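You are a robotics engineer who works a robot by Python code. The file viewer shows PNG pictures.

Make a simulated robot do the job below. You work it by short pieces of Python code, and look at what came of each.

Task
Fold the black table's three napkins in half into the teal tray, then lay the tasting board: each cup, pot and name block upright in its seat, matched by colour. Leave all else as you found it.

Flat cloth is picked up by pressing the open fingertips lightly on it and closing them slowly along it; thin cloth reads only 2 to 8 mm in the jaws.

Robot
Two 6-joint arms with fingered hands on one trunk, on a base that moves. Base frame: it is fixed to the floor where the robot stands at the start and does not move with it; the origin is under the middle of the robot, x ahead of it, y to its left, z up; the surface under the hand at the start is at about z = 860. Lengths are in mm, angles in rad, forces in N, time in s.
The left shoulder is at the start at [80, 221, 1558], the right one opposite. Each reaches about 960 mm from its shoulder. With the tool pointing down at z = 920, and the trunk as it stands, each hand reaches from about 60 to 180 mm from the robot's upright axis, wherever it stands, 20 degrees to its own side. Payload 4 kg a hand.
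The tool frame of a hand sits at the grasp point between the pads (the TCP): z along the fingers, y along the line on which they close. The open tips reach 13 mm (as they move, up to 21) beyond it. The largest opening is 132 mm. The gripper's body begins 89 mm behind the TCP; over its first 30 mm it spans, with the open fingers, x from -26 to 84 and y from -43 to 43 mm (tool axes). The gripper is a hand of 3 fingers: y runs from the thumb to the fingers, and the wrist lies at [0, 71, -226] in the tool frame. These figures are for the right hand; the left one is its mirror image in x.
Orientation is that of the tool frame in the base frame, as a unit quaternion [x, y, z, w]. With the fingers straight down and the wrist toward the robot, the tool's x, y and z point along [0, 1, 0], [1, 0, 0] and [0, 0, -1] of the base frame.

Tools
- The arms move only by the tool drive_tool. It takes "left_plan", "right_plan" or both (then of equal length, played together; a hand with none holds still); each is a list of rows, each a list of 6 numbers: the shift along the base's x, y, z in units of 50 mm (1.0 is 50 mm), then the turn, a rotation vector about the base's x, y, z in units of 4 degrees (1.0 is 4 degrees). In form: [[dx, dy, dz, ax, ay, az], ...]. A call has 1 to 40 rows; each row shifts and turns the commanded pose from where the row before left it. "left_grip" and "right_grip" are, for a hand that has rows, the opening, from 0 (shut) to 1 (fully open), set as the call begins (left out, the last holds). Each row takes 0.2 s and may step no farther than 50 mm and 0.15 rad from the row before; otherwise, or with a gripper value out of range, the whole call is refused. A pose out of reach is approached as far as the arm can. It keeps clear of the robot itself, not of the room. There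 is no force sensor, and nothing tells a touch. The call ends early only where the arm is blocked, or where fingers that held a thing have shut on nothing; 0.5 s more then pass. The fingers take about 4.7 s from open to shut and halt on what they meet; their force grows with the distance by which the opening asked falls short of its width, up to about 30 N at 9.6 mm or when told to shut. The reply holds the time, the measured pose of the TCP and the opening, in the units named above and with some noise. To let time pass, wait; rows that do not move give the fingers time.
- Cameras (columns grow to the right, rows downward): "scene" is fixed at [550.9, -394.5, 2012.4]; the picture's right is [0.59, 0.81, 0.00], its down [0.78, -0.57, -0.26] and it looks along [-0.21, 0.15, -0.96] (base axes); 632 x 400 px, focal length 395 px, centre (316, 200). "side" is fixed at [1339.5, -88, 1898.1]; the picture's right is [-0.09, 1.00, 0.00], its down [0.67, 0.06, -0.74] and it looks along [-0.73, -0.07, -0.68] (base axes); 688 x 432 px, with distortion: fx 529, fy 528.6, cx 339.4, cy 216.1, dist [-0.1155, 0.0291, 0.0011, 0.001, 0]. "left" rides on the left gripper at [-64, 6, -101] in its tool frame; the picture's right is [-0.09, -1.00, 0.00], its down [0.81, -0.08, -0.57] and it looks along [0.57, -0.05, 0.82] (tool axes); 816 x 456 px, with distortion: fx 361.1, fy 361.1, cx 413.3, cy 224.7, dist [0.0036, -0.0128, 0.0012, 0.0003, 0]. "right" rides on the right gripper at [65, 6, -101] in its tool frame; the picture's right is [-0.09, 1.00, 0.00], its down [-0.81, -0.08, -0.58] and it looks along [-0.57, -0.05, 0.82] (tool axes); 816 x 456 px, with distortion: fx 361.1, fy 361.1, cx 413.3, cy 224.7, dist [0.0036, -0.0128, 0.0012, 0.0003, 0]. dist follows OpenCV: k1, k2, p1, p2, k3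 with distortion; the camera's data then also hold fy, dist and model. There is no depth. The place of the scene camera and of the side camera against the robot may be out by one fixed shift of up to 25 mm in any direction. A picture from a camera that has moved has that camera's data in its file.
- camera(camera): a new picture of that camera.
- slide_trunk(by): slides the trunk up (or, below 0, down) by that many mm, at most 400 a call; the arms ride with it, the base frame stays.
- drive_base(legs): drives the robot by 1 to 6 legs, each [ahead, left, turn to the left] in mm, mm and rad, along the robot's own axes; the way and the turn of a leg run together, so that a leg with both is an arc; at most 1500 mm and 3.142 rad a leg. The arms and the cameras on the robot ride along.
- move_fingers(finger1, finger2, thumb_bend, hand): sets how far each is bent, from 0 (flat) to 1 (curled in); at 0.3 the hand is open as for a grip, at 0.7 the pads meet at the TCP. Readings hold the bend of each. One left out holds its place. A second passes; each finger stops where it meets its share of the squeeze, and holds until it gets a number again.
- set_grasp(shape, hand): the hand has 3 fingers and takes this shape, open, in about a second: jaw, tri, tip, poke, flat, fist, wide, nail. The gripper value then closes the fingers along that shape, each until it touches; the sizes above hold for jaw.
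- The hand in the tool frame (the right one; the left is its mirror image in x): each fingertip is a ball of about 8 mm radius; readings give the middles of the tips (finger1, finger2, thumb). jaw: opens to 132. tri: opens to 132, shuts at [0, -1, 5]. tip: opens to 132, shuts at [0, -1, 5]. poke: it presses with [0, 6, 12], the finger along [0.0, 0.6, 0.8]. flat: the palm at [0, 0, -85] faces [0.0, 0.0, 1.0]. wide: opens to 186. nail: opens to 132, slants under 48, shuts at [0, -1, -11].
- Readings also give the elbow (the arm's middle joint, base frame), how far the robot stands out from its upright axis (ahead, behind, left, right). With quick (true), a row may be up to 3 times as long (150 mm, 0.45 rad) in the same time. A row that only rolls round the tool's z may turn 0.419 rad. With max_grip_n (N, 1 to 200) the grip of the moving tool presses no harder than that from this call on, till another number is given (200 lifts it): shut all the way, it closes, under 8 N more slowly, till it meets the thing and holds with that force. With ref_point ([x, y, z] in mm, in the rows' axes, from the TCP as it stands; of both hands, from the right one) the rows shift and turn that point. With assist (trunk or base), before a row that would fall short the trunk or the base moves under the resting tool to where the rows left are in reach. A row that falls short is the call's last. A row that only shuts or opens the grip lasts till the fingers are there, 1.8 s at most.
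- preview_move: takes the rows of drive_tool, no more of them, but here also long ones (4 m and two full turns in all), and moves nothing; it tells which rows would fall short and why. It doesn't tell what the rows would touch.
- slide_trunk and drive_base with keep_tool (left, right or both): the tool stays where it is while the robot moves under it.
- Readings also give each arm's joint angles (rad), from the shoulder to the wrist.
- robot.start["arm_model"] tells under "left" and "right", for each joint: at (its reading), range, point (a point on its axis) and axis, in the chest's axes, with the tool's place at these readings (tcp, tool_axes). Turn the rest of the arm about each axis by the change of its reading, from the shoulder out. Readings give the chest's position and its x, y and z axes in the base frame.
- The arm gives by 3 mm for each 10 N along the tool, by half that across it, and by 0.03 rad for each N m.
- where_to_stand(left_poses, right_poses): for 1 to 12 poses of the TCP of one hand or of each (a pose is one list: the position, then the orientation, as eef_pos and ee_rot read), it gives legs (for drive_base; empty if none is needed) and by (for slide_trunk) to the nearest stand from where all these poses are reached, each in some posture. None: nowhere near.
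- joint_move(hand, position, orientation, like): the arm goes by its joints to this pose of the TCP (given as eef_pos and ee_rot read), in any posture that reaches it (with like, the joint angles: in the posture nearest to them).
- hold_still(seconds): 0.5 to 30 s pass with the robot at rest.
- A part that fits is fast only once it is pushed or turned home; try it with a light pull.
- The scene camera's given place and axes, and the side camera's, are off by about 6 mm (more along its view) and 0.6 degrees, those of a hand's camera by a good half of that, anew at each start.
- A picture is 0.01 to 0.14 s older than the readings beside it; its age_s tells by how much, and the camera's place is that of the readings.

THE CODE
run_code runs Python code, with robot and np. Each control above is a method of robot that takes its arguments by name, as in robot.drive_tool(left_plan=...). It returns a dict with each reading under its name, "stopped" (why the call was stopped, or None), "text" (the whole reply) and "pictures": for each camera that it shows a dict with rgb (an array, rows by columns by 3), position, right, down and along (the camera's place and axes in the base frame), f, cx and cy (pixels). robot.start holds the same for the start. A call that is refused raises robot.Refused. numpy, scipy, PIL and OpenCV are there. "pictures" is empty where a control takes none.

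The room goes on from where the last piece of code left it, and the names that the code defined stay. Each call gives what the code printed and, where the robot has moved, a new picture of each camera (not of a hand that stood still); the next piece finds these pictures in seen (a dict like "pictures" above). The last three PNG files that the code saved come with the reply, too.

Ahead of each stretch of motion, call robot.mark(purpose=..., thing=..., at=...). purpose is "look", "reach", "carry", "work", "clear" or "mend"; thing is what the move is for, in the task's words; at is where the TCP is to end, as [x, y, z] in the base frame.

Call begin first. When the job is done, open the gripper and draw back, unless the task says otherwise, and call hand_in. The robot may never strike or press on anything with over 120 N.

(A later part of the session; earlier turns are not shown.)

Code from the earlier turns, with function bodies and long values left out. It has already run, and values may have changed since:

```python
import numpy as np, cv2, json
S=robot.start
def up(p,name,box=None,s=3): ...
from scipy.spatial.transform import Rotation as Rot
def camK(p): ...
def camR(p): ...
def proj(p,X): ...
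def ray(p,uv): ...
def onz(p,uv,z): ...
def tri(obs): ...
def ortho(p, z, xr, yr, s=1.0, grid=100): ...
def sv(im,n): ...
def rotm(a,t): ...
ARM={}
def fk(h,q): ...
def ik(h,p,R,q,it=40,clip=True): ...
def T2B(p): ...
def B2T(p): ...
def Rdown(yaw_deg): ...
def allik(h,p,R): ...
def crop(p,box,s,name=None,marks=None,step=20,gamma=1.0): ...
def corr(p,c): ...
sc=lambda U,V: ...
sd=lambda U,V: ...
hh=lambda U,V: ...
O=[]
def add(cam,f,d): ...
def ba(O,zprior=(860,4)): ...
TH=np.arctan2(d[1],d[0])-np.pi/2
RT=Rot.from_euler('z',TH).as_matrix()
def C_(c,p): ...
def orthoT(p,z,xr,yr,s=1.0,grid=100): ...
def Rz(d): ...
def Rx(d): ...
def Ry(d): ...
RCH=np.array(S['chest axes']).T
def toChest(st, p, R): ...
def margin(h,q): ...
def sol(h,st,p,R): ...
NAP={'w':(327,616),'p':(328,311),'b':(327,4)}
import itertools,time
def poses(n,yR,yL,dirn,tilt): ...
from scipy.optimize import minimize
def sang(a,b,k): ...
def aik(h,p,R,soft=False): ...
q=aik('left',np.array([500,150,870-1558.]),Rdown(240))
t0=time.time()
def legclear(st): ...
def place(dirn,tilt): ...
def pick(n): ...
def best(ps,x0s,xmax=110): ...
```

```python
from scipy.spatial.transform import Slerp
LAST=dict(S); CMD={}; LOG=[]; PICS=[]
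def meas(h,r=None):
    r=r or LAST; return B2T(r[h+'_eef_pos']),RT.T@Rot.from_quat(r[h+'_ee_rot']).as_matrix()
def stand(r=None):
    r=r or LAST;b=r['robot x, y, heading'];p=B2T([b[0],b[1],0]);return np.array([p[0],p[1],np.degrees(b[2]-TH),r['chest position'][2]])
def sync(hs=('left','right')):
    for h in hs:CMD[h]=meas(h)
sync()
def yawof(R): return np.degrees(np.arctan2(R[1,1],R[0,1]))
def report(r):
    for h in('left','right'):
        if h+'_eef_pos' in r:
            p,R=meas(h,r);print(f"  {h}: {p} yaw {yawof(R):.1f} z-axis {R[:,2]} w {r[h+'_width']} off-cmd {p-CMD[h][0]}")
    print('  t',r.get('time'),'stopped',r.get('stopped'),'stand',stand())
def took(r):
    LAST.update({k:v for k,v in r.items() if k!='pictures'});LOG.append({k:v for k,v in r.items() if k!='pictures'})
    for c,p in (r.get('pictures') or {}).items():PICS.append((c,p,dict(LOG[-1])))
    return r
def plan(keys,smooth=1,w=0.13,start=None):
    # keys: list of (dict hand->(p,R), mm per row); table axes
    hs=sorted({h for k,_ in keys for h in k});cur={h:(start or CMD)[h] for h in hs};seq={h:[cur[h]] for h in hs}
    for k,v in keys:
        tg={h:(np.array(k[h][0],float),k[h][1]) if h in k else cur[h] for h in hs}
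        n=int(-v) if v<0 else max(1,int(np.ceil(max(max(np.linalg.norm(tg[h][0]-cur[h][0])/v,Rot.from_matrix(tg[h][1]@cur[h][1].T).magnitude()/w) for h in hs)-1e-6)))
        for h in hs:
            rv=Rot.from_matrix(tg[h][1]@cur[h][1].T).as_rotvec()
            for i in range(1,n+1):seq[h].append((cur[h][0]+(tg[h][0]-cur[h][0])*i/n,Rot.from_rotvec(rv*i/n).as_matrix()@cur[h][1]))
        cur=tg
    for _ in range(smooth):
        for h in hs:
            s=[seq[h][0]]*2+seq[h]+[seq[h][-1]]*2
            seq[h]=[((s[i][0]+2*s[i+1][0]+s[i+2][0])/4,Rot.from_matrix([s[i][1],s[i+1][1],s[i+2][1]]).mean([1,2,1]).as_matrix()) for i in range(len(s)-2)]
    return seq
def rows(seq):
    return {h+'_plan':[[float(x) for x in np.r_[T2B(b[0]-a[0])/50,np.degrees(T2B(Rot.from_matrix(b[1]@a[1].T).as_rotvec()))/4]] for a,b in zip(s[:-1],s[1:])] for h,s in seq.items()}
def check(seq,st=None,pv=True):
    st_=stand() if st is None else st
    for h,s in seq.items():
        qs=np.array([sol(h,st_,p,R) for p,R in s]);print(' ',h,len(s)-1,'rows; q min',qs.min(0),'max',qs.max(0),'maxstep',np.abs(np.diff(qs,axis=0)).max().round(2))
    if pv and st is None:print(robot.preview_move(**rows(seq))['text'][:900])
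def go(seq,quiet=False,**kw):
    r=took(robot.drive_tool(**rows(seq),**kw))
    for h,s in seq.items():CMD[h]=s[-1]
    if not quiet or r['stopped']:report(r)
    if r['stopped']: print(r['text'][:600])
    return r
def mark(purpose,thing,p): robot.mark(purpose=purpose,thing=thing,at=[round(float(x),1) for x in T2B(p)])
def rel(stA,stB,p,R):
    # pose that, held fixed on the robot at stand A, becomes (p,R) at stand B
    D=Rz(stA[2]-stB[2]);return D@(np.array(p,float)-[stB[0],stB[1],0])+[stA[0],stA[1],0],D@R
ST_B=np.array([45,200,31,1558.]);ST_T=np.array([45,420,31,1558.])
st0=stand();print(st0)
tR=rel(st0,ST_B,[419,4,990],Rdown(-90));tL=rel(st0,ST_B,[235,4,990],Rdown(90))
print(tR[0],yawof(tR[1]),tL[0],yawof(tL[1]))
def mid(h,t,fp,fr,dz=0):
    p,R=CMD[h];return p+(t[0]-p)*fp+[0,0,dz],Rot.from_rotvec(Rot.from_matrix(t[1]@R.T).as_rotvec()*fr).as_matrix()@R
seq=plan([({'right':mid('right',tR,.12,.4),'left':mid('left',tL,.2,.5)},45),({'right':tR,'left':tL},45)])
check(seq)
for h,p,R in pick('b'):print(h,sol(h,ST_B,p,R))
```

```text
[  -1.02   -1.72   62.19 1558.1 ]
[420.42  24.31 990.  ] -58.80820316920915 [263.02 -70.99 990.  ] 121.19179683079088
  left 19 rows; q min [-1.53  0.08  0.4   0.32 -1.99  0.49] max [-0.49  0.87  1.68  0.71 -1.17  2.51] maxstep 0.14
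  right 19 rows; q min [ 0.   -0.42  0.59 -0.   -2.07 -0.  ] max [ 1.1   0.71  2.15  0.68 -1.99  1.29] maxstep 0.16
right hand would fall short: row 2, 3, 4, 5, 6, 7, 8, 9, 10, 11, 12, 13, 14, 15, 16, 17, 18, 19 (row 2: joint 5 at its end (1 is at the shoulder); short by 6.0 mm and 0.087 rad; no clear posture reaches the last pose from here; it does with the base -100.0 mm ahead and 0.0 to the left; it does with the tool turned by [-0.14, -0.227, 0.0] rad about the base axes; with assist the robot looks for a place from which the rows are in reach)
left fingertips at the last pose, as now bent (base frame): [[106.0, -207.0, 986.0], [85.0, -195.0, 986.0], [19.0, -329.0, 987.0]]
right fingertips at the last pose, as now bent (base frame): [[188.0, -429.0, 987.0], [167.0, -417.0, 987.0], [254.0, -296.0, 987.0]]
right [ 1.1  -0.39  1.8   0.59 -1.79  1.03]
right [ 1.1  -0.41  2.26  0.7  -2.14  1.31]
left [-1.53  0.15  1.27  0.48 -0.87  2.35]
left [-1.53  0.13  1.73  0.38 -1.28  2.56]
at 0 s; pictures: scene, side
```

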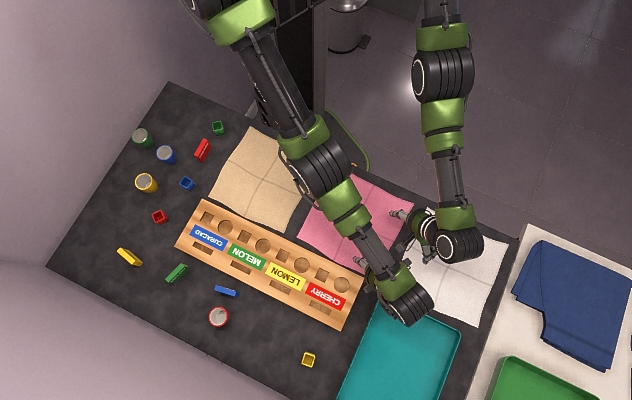

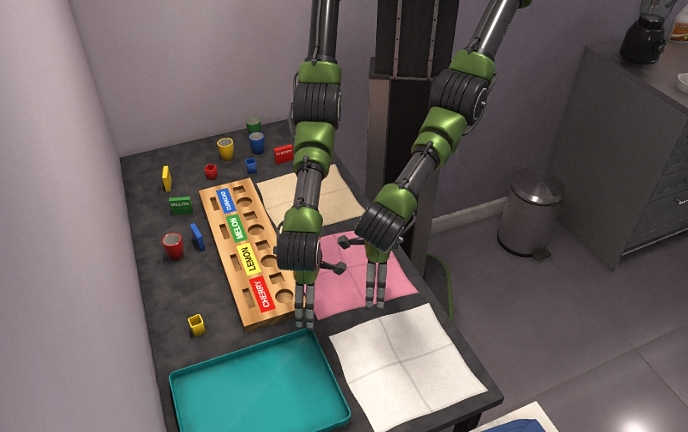

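```python
for ST_B in(np.array([30,90,31,1558.]),np.array([0,60,31,1558.]),np.array([-10,100,31,1558.])):
    print(ST_B)
    for h,p,R in pick('b'):print('  ',h,sol(h,ST_B,p,R))
ST_B=np.array([0,70,31,1558.])
tR=rel(st0,ST_B,[419,4,985],Rdown(-90));tL=rel(st0,ST_B,[235,4,985],Rdown(90))
print(tR[0],tL[0])
a=mid('right',tR,.0,.28);a=(a[0]+[0,0,-2],a[1])
seq=plan([({'right':a,'left':mid('left',tL,.1,.35)},45),({'right':mid('right',tR,.35,.7),'left':mid('left',tL,.5,.75)},45),({'right':tR,'left':tL},45)])
check(seq)
```

```text
[  30.   90.   31. 1558.]
   right [ 0.58 -0.44  1.84  0.7  -1.47  1.42]
   right [ 0.59 -0.47  2.29  0.72 -1.79  1.7 ]
   left [-1.32 -0.06  1.52  0.57 -1.01  2.15]
   left [-1.32 -0.07  1.96  0.48 -1.39  2.39]
[   0.   60.   31. 1558.]
   right [ 0.45 -0.36  1.78  0.71 -1.4   1.54]
   right [ 0.45 -0.38  2.24  0.71 -1.73  1.82]
   left [-1.2  -0.06  1.51  0.62 -1.07  2.03]
   left [-1.2  -0.06  1.95  0.54 -1.44  2.29]
[ -10.  100.   31. 1558.]
   right [ 0.62 -0.34  1.77  0.7  -1.51  1.42]
   right [ 0.62 -0.35  2.21  0.73 -1.84  1.71]
   left [-1.27  0.03  1.41  0.6  -1.03  2.09]
   left [-1.27  0.03  1.86  0.51 -1.4   2.34]
[391.59 158.82 985.  ] [234.19  63.53 985.  ]
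  left 19 rows; q min [-1.22 -0.06  0.4   0.32 -1.96  0.49] max [-0.49  0.87  1.82  0.71 -1.32  2.23] maxstep 0.13
  right 19 rows; q min [ 0.   -0.39  0.59 -0.   -1.99 -0.  ] max [ 0.5   0.71  2.11  0.71 -1.66  1.7 ] maxstep 0.14
every row is in reach
left fingertips at the last pose, as now bent (base frame): [[211.0, -119.0, 981.0], [191.0, -106.0, 981.0], [124.0, -240.0, 982.0]]
right fingertips at the last pose, as now bent (base frame): [[293.0, -341.0, 982.0], [273.0, -329.0, 982.0], [360.0, -207.0, 982.0]]
at 0 s; pictures: scene, side
```

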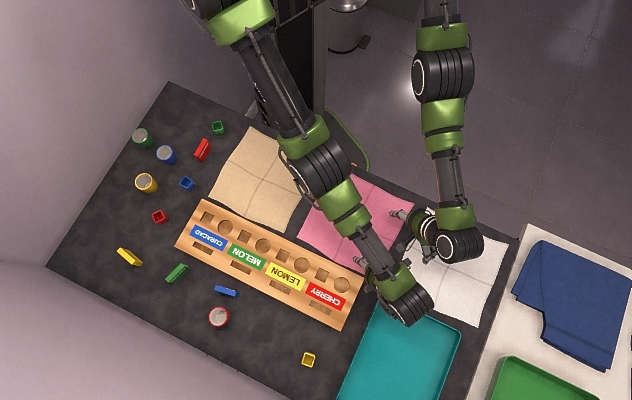

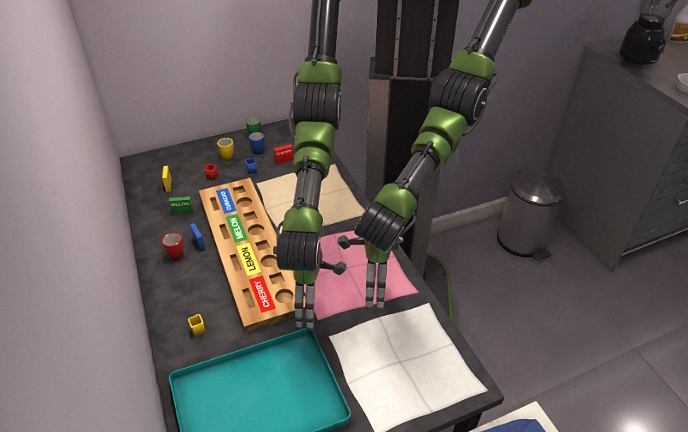

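```python
mark('reach','beige napkin',[419,4,985])
r=go(seq,left_grip=0.34,right_grip=0.34)
print(r['left_fingertips'],r['right_fingertips'],r['left_bend'],r['right_joint angles'])
def drive(stB):
    st=stand();dh=stB[2]-st[2];d=Rz(-(st[2]+dh/2))[:2,:2]@(np.array(stB[:2])-st[:2])
    a=np.radians(dh)
    if abs(a)>1e-3:d=d*(a/2)/np.sin(a/2)
    r=took(robot.drive_base(legs=[[float(d[0]),float(d[1]),float(a)]]));sync();report(r);return r
r=drive(ST_B);print(r['text'][:300]);print(r['pictures'].keys())
```

```text
left: [231.45  62.21 986.5 ] yaw 121.0 z-axis [ 0. -0. -1.] w 44.7 off-cmd [-2.74 -1.32  1.5 ]
  right: [389.91 157.94 986.6 ] yaw -59.0 z-axis [ 0. -0. -1.] w 45.0 off-cmd [-1.68 -0.88  1.6 ]
  t 5.0 stopped None stand [  -1.02   -1.72   62.19 1558.1 ]
[[-11.7, 30.0, 4.7], [11.8, 29.2, 5.2], [-0.2, -30.3, 3.2]] [[11.9, 29.8, 5.6], [-12.0, 30.3, 5.1], [0.4, -32.8, 3.4]] [0.57, 0.57, 0.56] [0.492, -0.401, 0.0, 2.126, 0.696, -1.656, 1.71]
  left: [231.37   5.04 986.5 ] yaw 90.1 z-axis [ 0.  0. -1.] w 44.7 off-cmd [0. 0. 0.]
  right: [416.08   5.64 986.2 ] yaw -89.9 z-axis [-0. -0. -1.] w 45.0 off-cmd [0. 0. 0.]
  t 7.2 stopped None stand [   0.01   70.32   31.31 1558.1 ]
time: 7.2
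left_eef_pos: [112.4, -202.3, 986.5]
left_ee_rot: [0.516, 0.857, 0.0, 0.0]
left_width: 44.7
left_shape: jaw
left_bend: [0.57, 0.57, 0.56]
left_fingertips: [[-11.7, 30.0, 4.7], [11.8, 29.2, 5.2], [-0.2, -30.3, 3.2]]
left_joint angles: [-1.23, -0.066, 0.0, 1.838, 0.541, -1.321, 2.241]
left_e
dict_keys([])
at 7 s; pictures: scene, right, left, side
```

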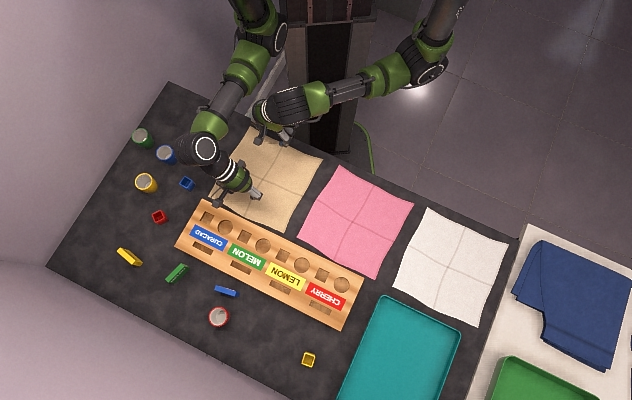

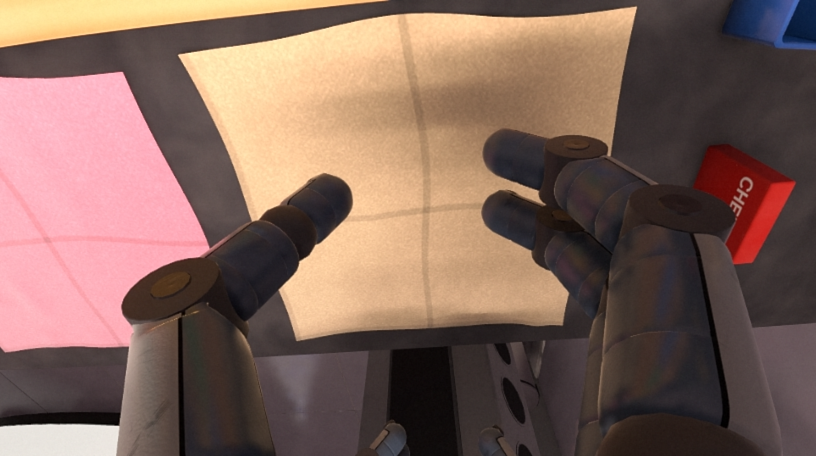

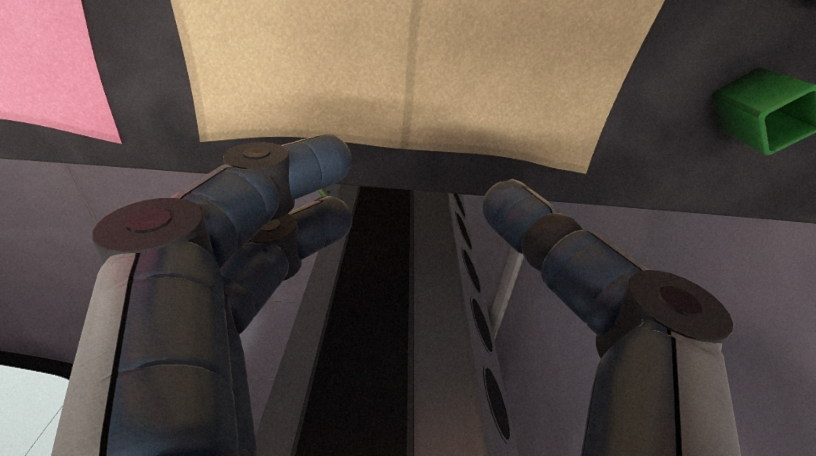

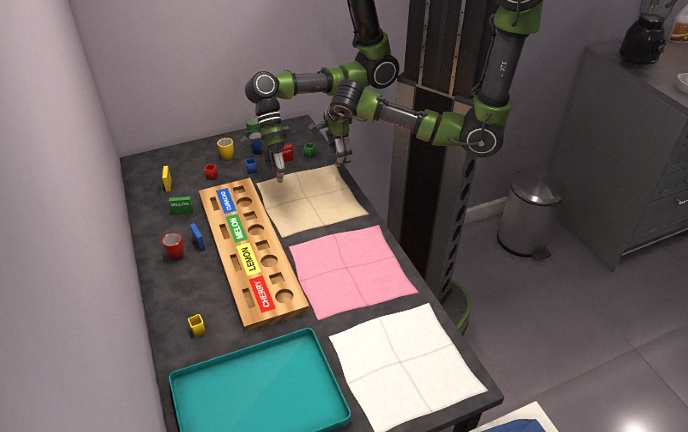

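```python
P1=dict(seen)
def sub(p,uv,win=5):
    g=cv2.cvtColor(np.ascontiguousarray(p['rgb']).astype(np.uint8),cv2.COLOR_RGB2GRAY).astype(np.float32)
    c=np.array([[uv]],np.float32);cv2.cornerSubPix(g,c,(win,win),(-1,-1),(3,40,.001));return c[0,0].astype(float)
def addp(cam,p,d,win=5):
    for n,uv in d.items():
        u=sub(p,uv,win) if win else np.array(uv,float)
        if np.linalg.norm(u-uv)>2.5:print('far',n,uv,u);u=np.array(uv,float)
        O.append((cam,p,n,u))
addp('right',P1['right'],dict(t_bBL=(179,55),t_bBR=(636,8),t_bFL=(297,340),t_bFR=(563,325),t_pBR=(123,72),t_pFL=(4,352)))
addp('right',P1['right'],dict(t_bC=(427,209)),0)
addp('left',P1['left'],dict(t_bFL=(201,141),t_bFR=(586,173),t_pFR=(121,143)))
addp('side',P1['side'],dict(t_bFL=(369,211),t_pFR=(382,224),t_pBR=(287,247)),3)
addp('scene',P1['scene'],dict(t_pFR=(340,166),t_bFL=(323,157),t_pBL=(376,278),t_wBR=(393,291)),3)
CAL,PT=ba(O)
for c in CAL:print(c,CAL[c][:3],np.degrees(CAL[c][3:]))
for c,p,n,uv in O:
    e=proj(C_(c,p),PT[n])[0]-uv
    if np.abs(e).max()>1:print(c,n,e)
for n in PT:
    if n[0]=='t':print(n,B2T(PT[n]))
sv(orthoT(C_('right',P1['right']),861,(150,500),(-200,250),3,50),'o1.png')
sv(orthoT(C_('scene',P1['scene']),861,(150,850),(-200,800),1.8,50),'o2.png')
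```

```text
rms 0.5586616702111453 z [860.39 885.42]
scene [ 6.85  6.98 -6.2 ] [-0.13 -0.48 -0.07]
side [ 7.33 17.38  2.66] [-0.15  0.27  0.06]
left [-0.98 -0.34  2.16] [0.07 0.16 0.08]
right [-1.12  2.22 -0.09] [-0.1  -0.08  0.12]
scene b_FL [1.05 0.65]
scene b_cFR [-1.02 -0.37]
scene b_cFL [0.26 1.7 ]
scene b_cBR [-0.09 -1.4 ]
side t_wBR [-1.24  1.91]
right t_bBL [ 0.69 -1.09]
side t_pFR [-2.66  0.25]
scene t_wBR [-0.18 -2.47]
t_TBR [ 843.32 -434.72  860.39]
t_TFL [170.31 780.   860.39]
t_TFR [ 168.87 -437.08  860.39]
t_bBL [453.6  139.99 860.39]
t_bBR [ 454.78 -119.14  860.39]
t_bC [334.34   3.09 860.39]
t_bFL [190.72 142.68 860.39]
t_bFR [ 191.73 -117.2   860.39]
t_pBL [460.41 438.7  860.39]
t_pBR [447.73 178.09 860.39]
t_pFL [198.72 454.36 860.39]
t_pFR [183.75 195.46 860.39]
t_wBL [452.16 751.69 860.39]
t_wBR [459.82 494.64 860.39]
t_wC [333.45 614.09 860.39]
t_wFL [191.7  752.15 860.39]
t_wFR [192.67 491.99 860.39]
at 7 s; pictures: o1.png, o2.png
```

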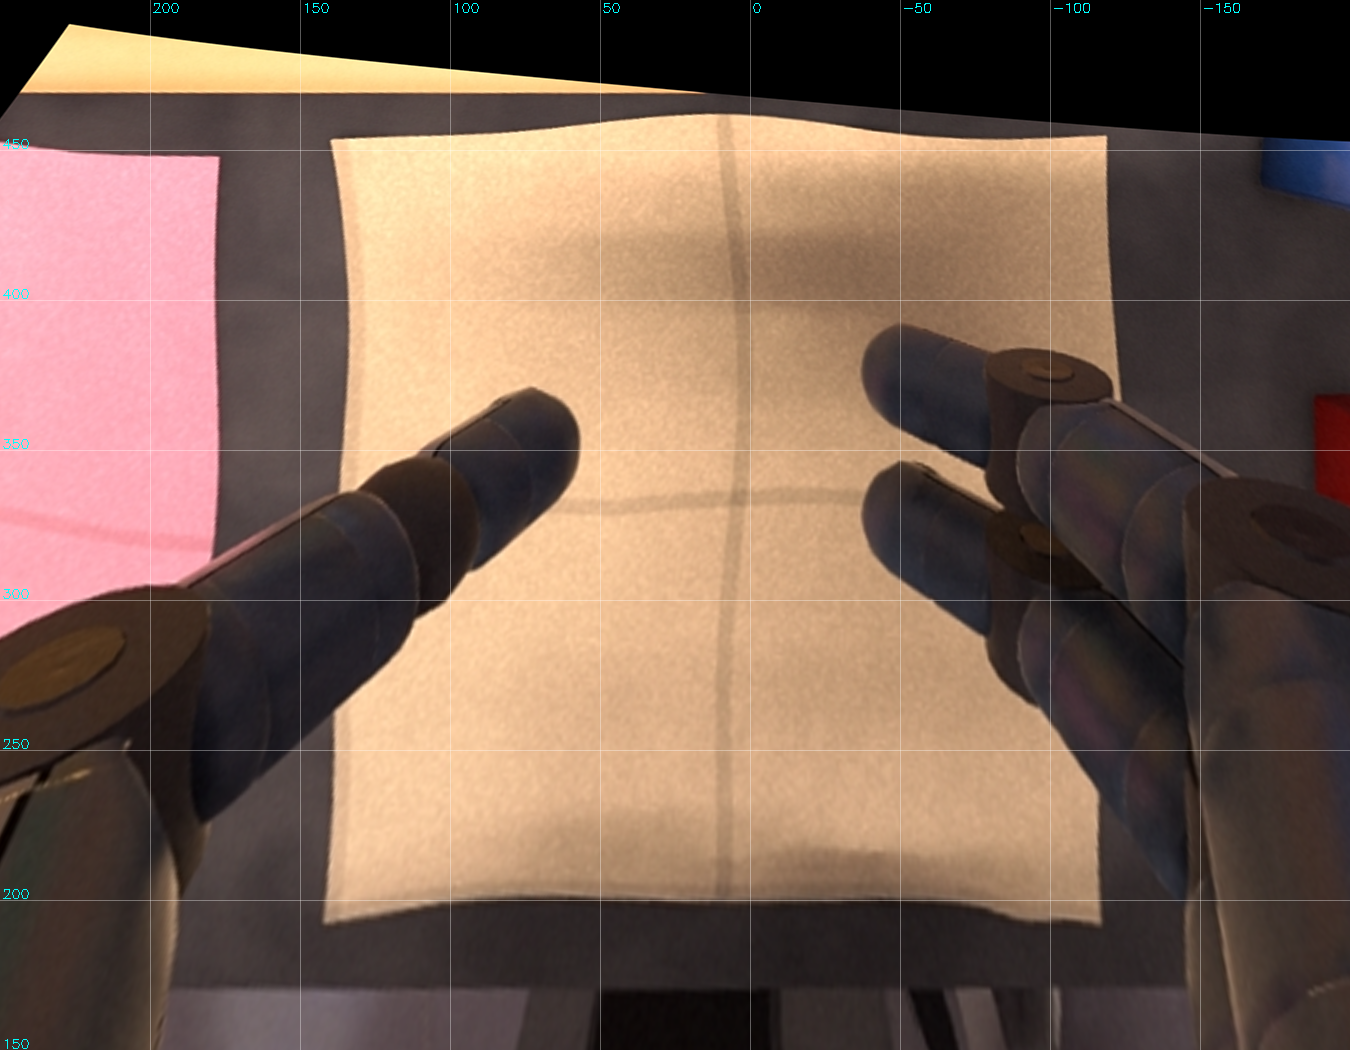

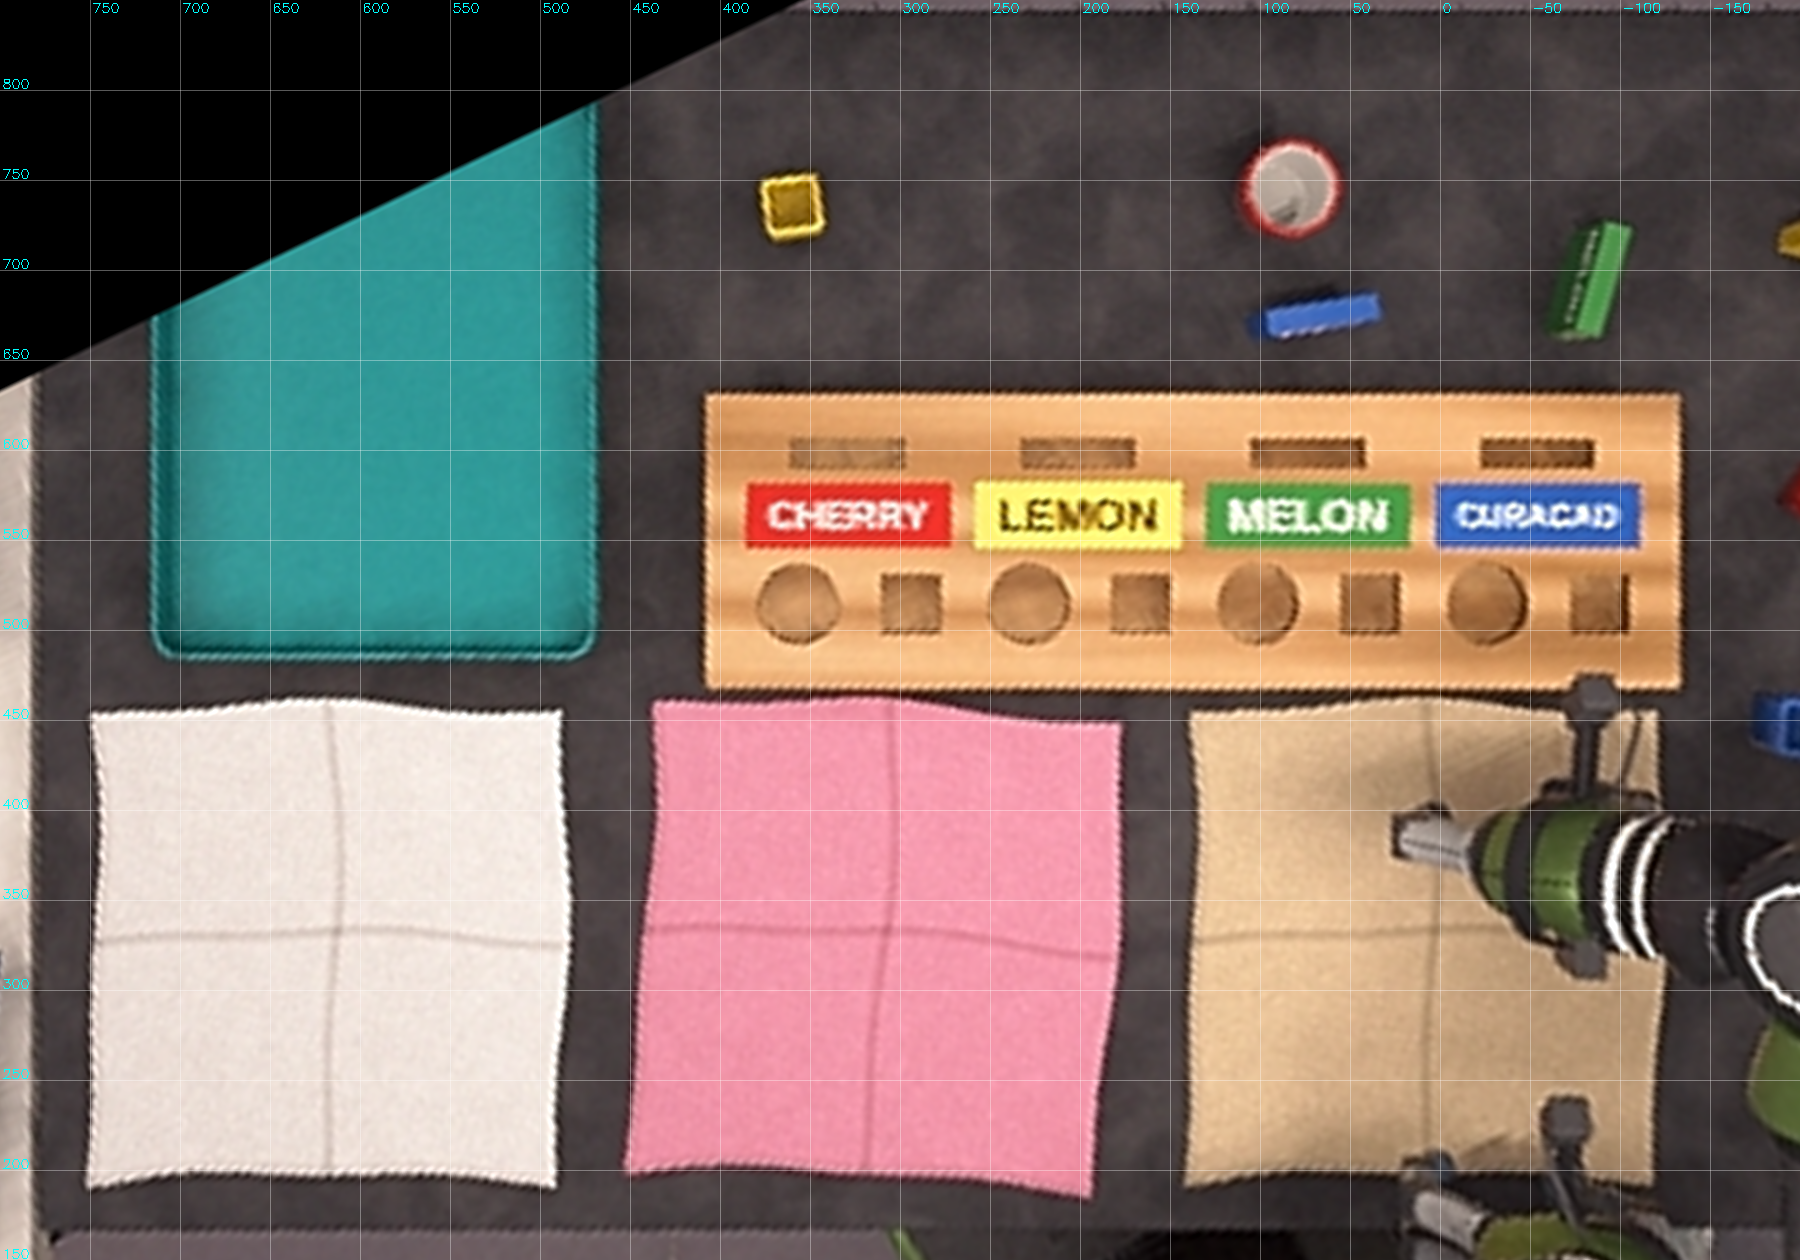

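```python
O=[o for o in O if not((o[0]=='side' and o[2] in('t_pFR','t_bFL','t_pBR')) or (o[0]=='scene' and o[2]=='t_wBR'))]
CAL,PT=ba(O)
def both(pr,pl,z,Rr=None,Rl=None):
    return {'right':([pr[0],pr[1],z],Rdown(-90) if Rr is None else Rr),'left':([pl[0],pl[1],z],Rdown(90) if Rl is None else Rl)}
pr,pl=(423,7.5),(237,10)
mark('reach','beige napkin',[423,7.5,870])
seq=plan([(both(pr,pl,888),35),(both(pr,pl,870),6)])
r=go(seq)
for h in('left','right'):print(h,r[h+'_fingertips'],r[h+'_bend'])
```

```text
rms 0.3863715569873674 z [860.45 885.58]
  left: [237.18  10.69 874.7 ] yaw 90.2 z-axis [ 0.  0. -1.] w 45.6 off-cmd [0.18 0.69 4.7 ]
  right: [422.82   8.76 874.6 ] yaw -89.9 z-axis [ 0. -0. -1.] w 45.6 off-cmd [-0.18  1.26  4.6 ]
  t 9.0 stopped None stand [  -0.08   70.37   31.31 1558.6 ]
left [[-12.3, 30.9, 5.6], [12.0, 30.7, 5.0], [-0.2, -30.3, 3.2]] [0.56, 0.56, 0.56]
right [[12.3, 31.4, 4.8], [-12.0, 31.4, 5.1], [-0.1, -31.6, 3.7]] [0.56, 0.56, 0.56]
at 9 s; pictures: scene, right, left, side
```

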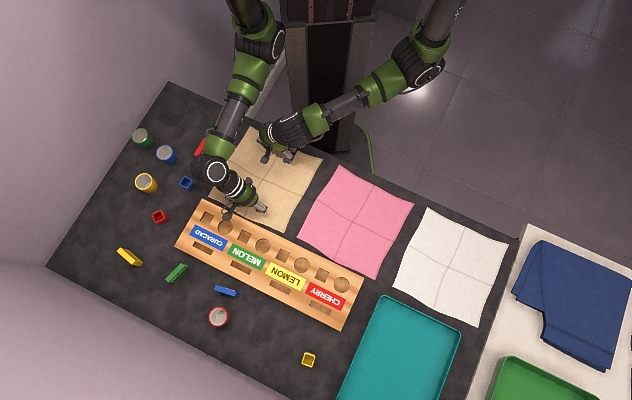

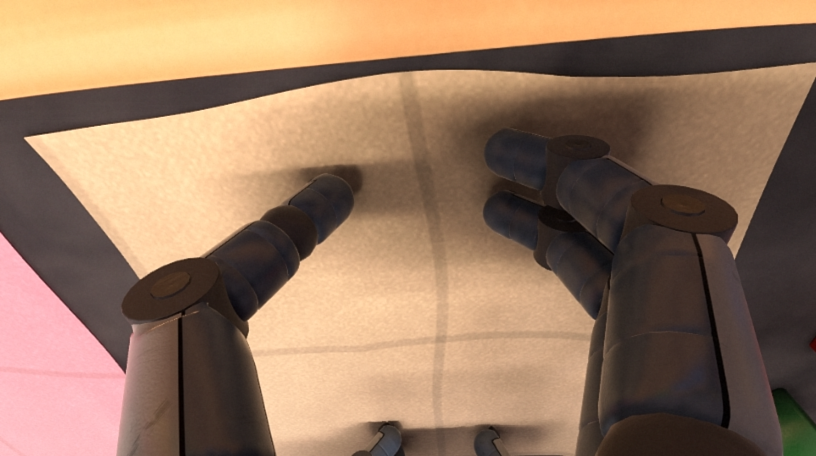

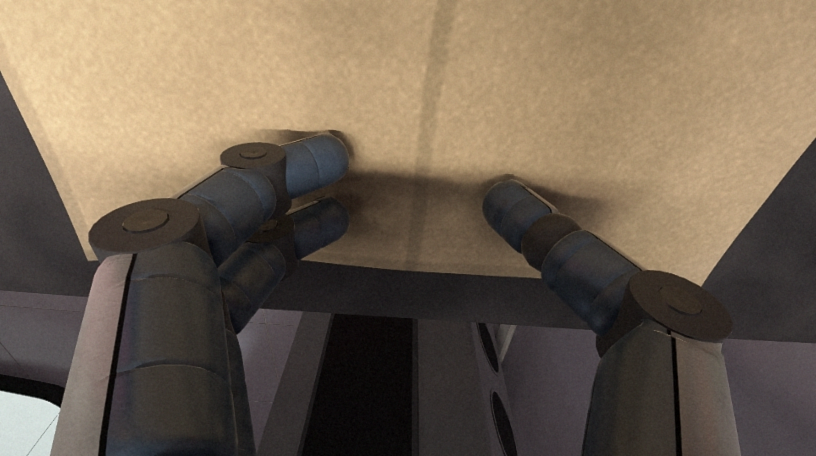

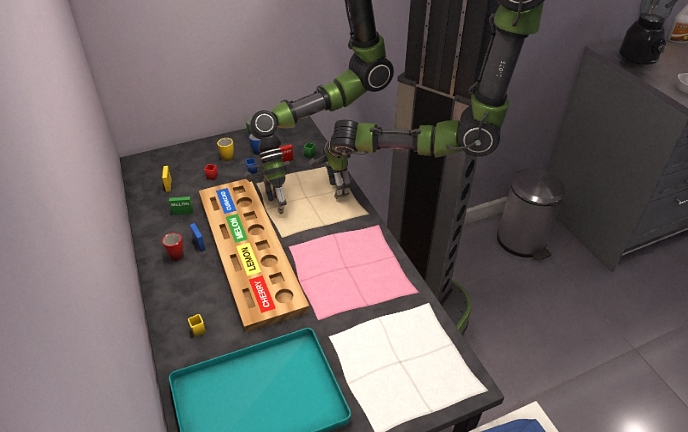

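```python
RR=Rdown(-90)@Rx(-2);RL=Rdown(90)@Rx(-2)
mark('work','beige napkin',[423,7.5,872])
r=go(plan([(both(pr,pl,871.5,RR,RL),-1)],smooth=0))
r=go(plan([(both(pr,pl,871.5,RR,RL),-10)],smooth=0),left_grip=0,right_grip=0)
for h in('left','right'):print(h,r[h+'_fingertips'],r[h+'_bend'])
```

```text
left: [237.25   9.75 875.2 ] yaw 90.2 z-axis [ 0.    0.02 -1.  ] w 44.4 off-cmd [ 0.25 -0.25  3.7 ]
  right: [422.79   9.57 875.  ] yaw -89.8 z-axis [ 0.   -0.03 -1.  ] w 45.3 off-cmd [-0.21  2.07  3.5 ]
  t 9.7 stopped None stand [  -0.08   70.37   31.31 1558.2 ]
  left: [237.59   8.89 875.9 ] yaw 90.1 z-axis [ 0.    0.03 -1.  ] w 0.0 off-cmd [ 0.59 -1.11  4.4 ]
  right: [423.68   9.32 875.5 ] yaw -89.9 z-axis [ 0.   -0.03 -1.  ] w 0.0 off-cmd [0.68 1.82 4.  ]
  t 13.3 stopped stopped in row 1 (right hand): the held thing left the tool; the commanded pose is now the measured one stand [  -0.08   70.37   31.42 1558.1 ]
time: 13.3
left_eef_pos: [118.7, -206.0, 875.9]
left_ee_rot: [0.516, 0.857, 0.011, 0.008]
left_width: 0.0
left_shape: jaw
left_bend: [0.73, 0.73, 0.67]
left_fingertips: [[-12.3, -0.3, 4.9], [12.3, -1.2, 4.8], [0.7, -14.7, 3.5]]
left_joint angles: [-1.227, -0.028, 0.0, 1.478, 0.585, -1.065, 2.063]
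left_elbow: [240.0, 154.0, 1182.0]
right_eef_pos: [205.9, -370.4, 875.5]
right_ee_rot: [0.857, -0.516, -0.007, 0.014]
right_width: 0.0
right_shape: jaw
right_bend: [0.73, 0.73, 0.69]
right_fingertips: [[11.4, 0.4, 4.6], [-12.3, 0.0, 4.7], [-0.2, -12.1, 3.6]]
right_joint angles: [0.457, -0.349, 0.0, 1.
left [[-12.3, -0.3, 4.9], [12.3, -1.2, 4.8], [0.7, -14.7, 3.5]] [0.73, 0.73, 0.67]
right [[11.4, 0.4, 4.6], [-12.3, 0.0, 4.7], [-0.2, -12.1, 3.6]] [0.73, 0.73, 0.69]
at 13 s; pictures: scene, right, left, side
```

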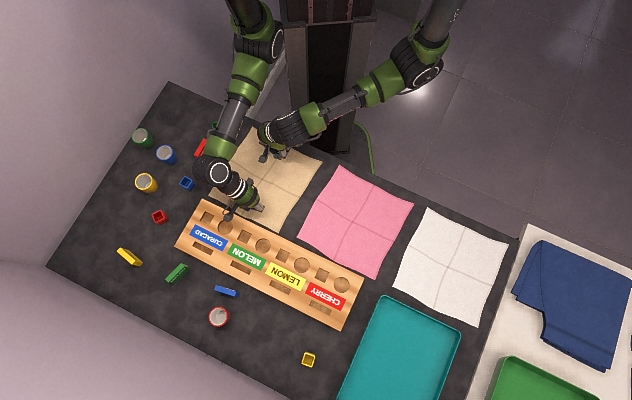

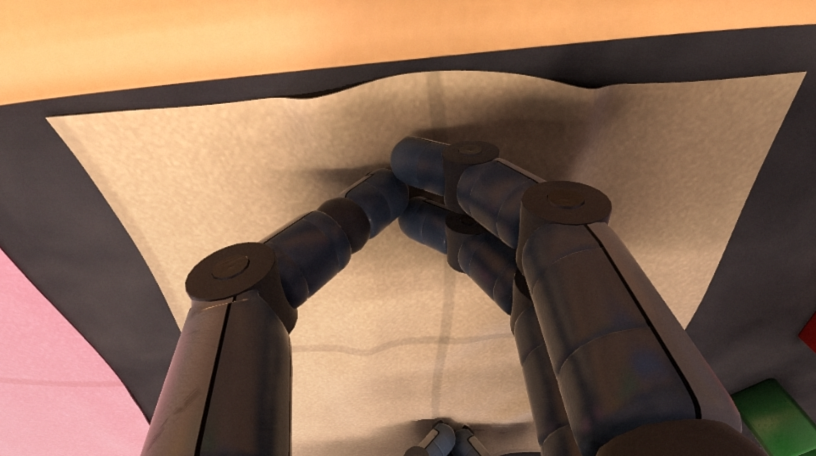

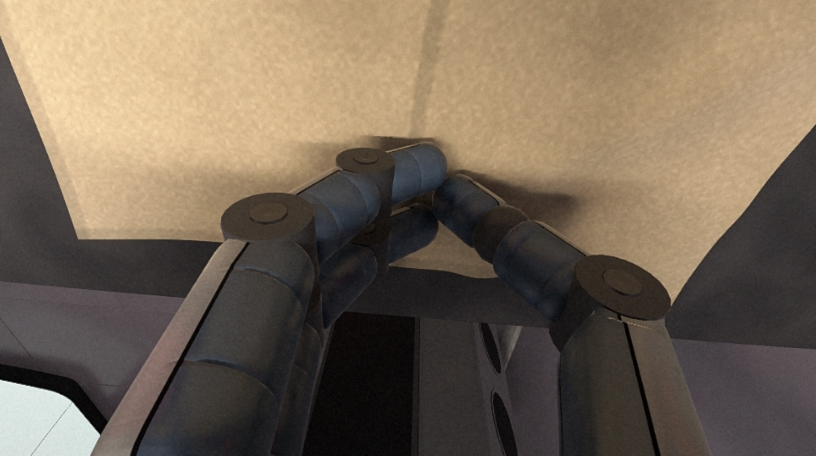

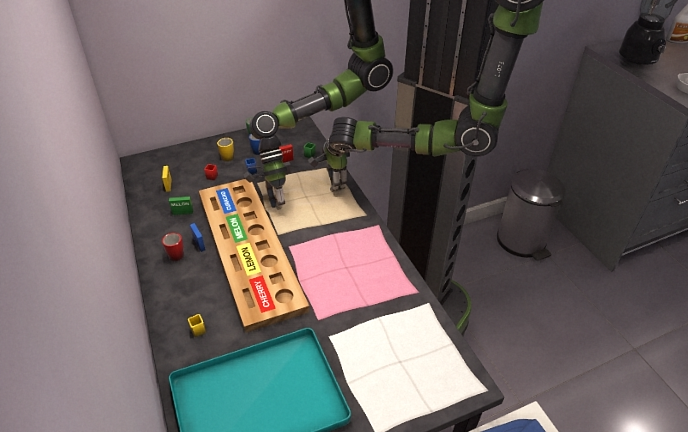

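```python
sync()
P2=dict(seen)
a=orthoT(C_('right',P2['right']),861,(150,500),(-160,190),2.5,50);b=orthoT(C_('left',P2['left']),861,(150,500),(-160,190),2.5,50)
sv(np.hstack([a,b]),'o1.png')
sv(np.vstack([crop(P2['right'],(200,40,640,260),3.5,gamma=.7),crop(P2['left'],(200,80,640,300),3.5,gamma=.7)]),'a.png')
sv(np.hstack([crop(P2['side'],(240,140,390,250),6),crop(P2['scene'],(195,120,335,230),6)]),'b.png')
print(r['text'])
```

```text
time: 13.3
left_eef_pos: [118.7, -206.0, 875.9]
left_ee_rot: [0.516, 0.857, 0.011, 0.008]
left_width: 0.0
left_shape: jaw
left_bend: [0.73, 0.73, 0.67]
left_fingertips: [[-12.3, -0.3, 4.9], [12.3, -1.2, 4.8], [0.7, -14.7, 3.5]]
left_joint angles: [-1.227, -0.028, 0.0, 1.478, 0.585, -1.065, 2.063]
left_elbow: [240.0, 154.0, 1182.0]
right_eef_pos: [205.9, -370.4, 875.5]
right_ee_rot: [0.857, -0.516, -0.007, 0.014]
right_width: 0.0
right_shape: jaw
right_bend: [0.73, 0.73, 0.69]
right_fingertips: [[11.4, 0.4, 4.6], [-12.3, 0.0, 4.7], [-0.2, -12.1, 3.6]]
right_joint angles: [0.457, -0.349, 0.0, 1.768, 0.675, -1.396, 1.545]
right_elbow: [-31.0, -121.0, 1193.1]
left joints allow a turn about the tool's z of: [1.396, -0.524]
right joints allow a turn about the tool's z of: [1.047, -1.047]
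trunk travel left (down, up): [-811.0, 29.0]
robot x, y, heading: [62.2, 32.9, -0.537]
stands out: [410.0, 290.0, 310.0, 390.0]
chest position: [63.8, 31.8, 1558.1]
chest axes: [[0.8586, -0.5127, -0.0003], [0.5127, 0.8586, 0.0002], [0.0002, -0.0003, 1.0]]
stopped in row 1 (right hand): the held thing left the tool; the commanded pose is now the measured one
at 13 s; pictures: o1.png, a.png, b.png
```

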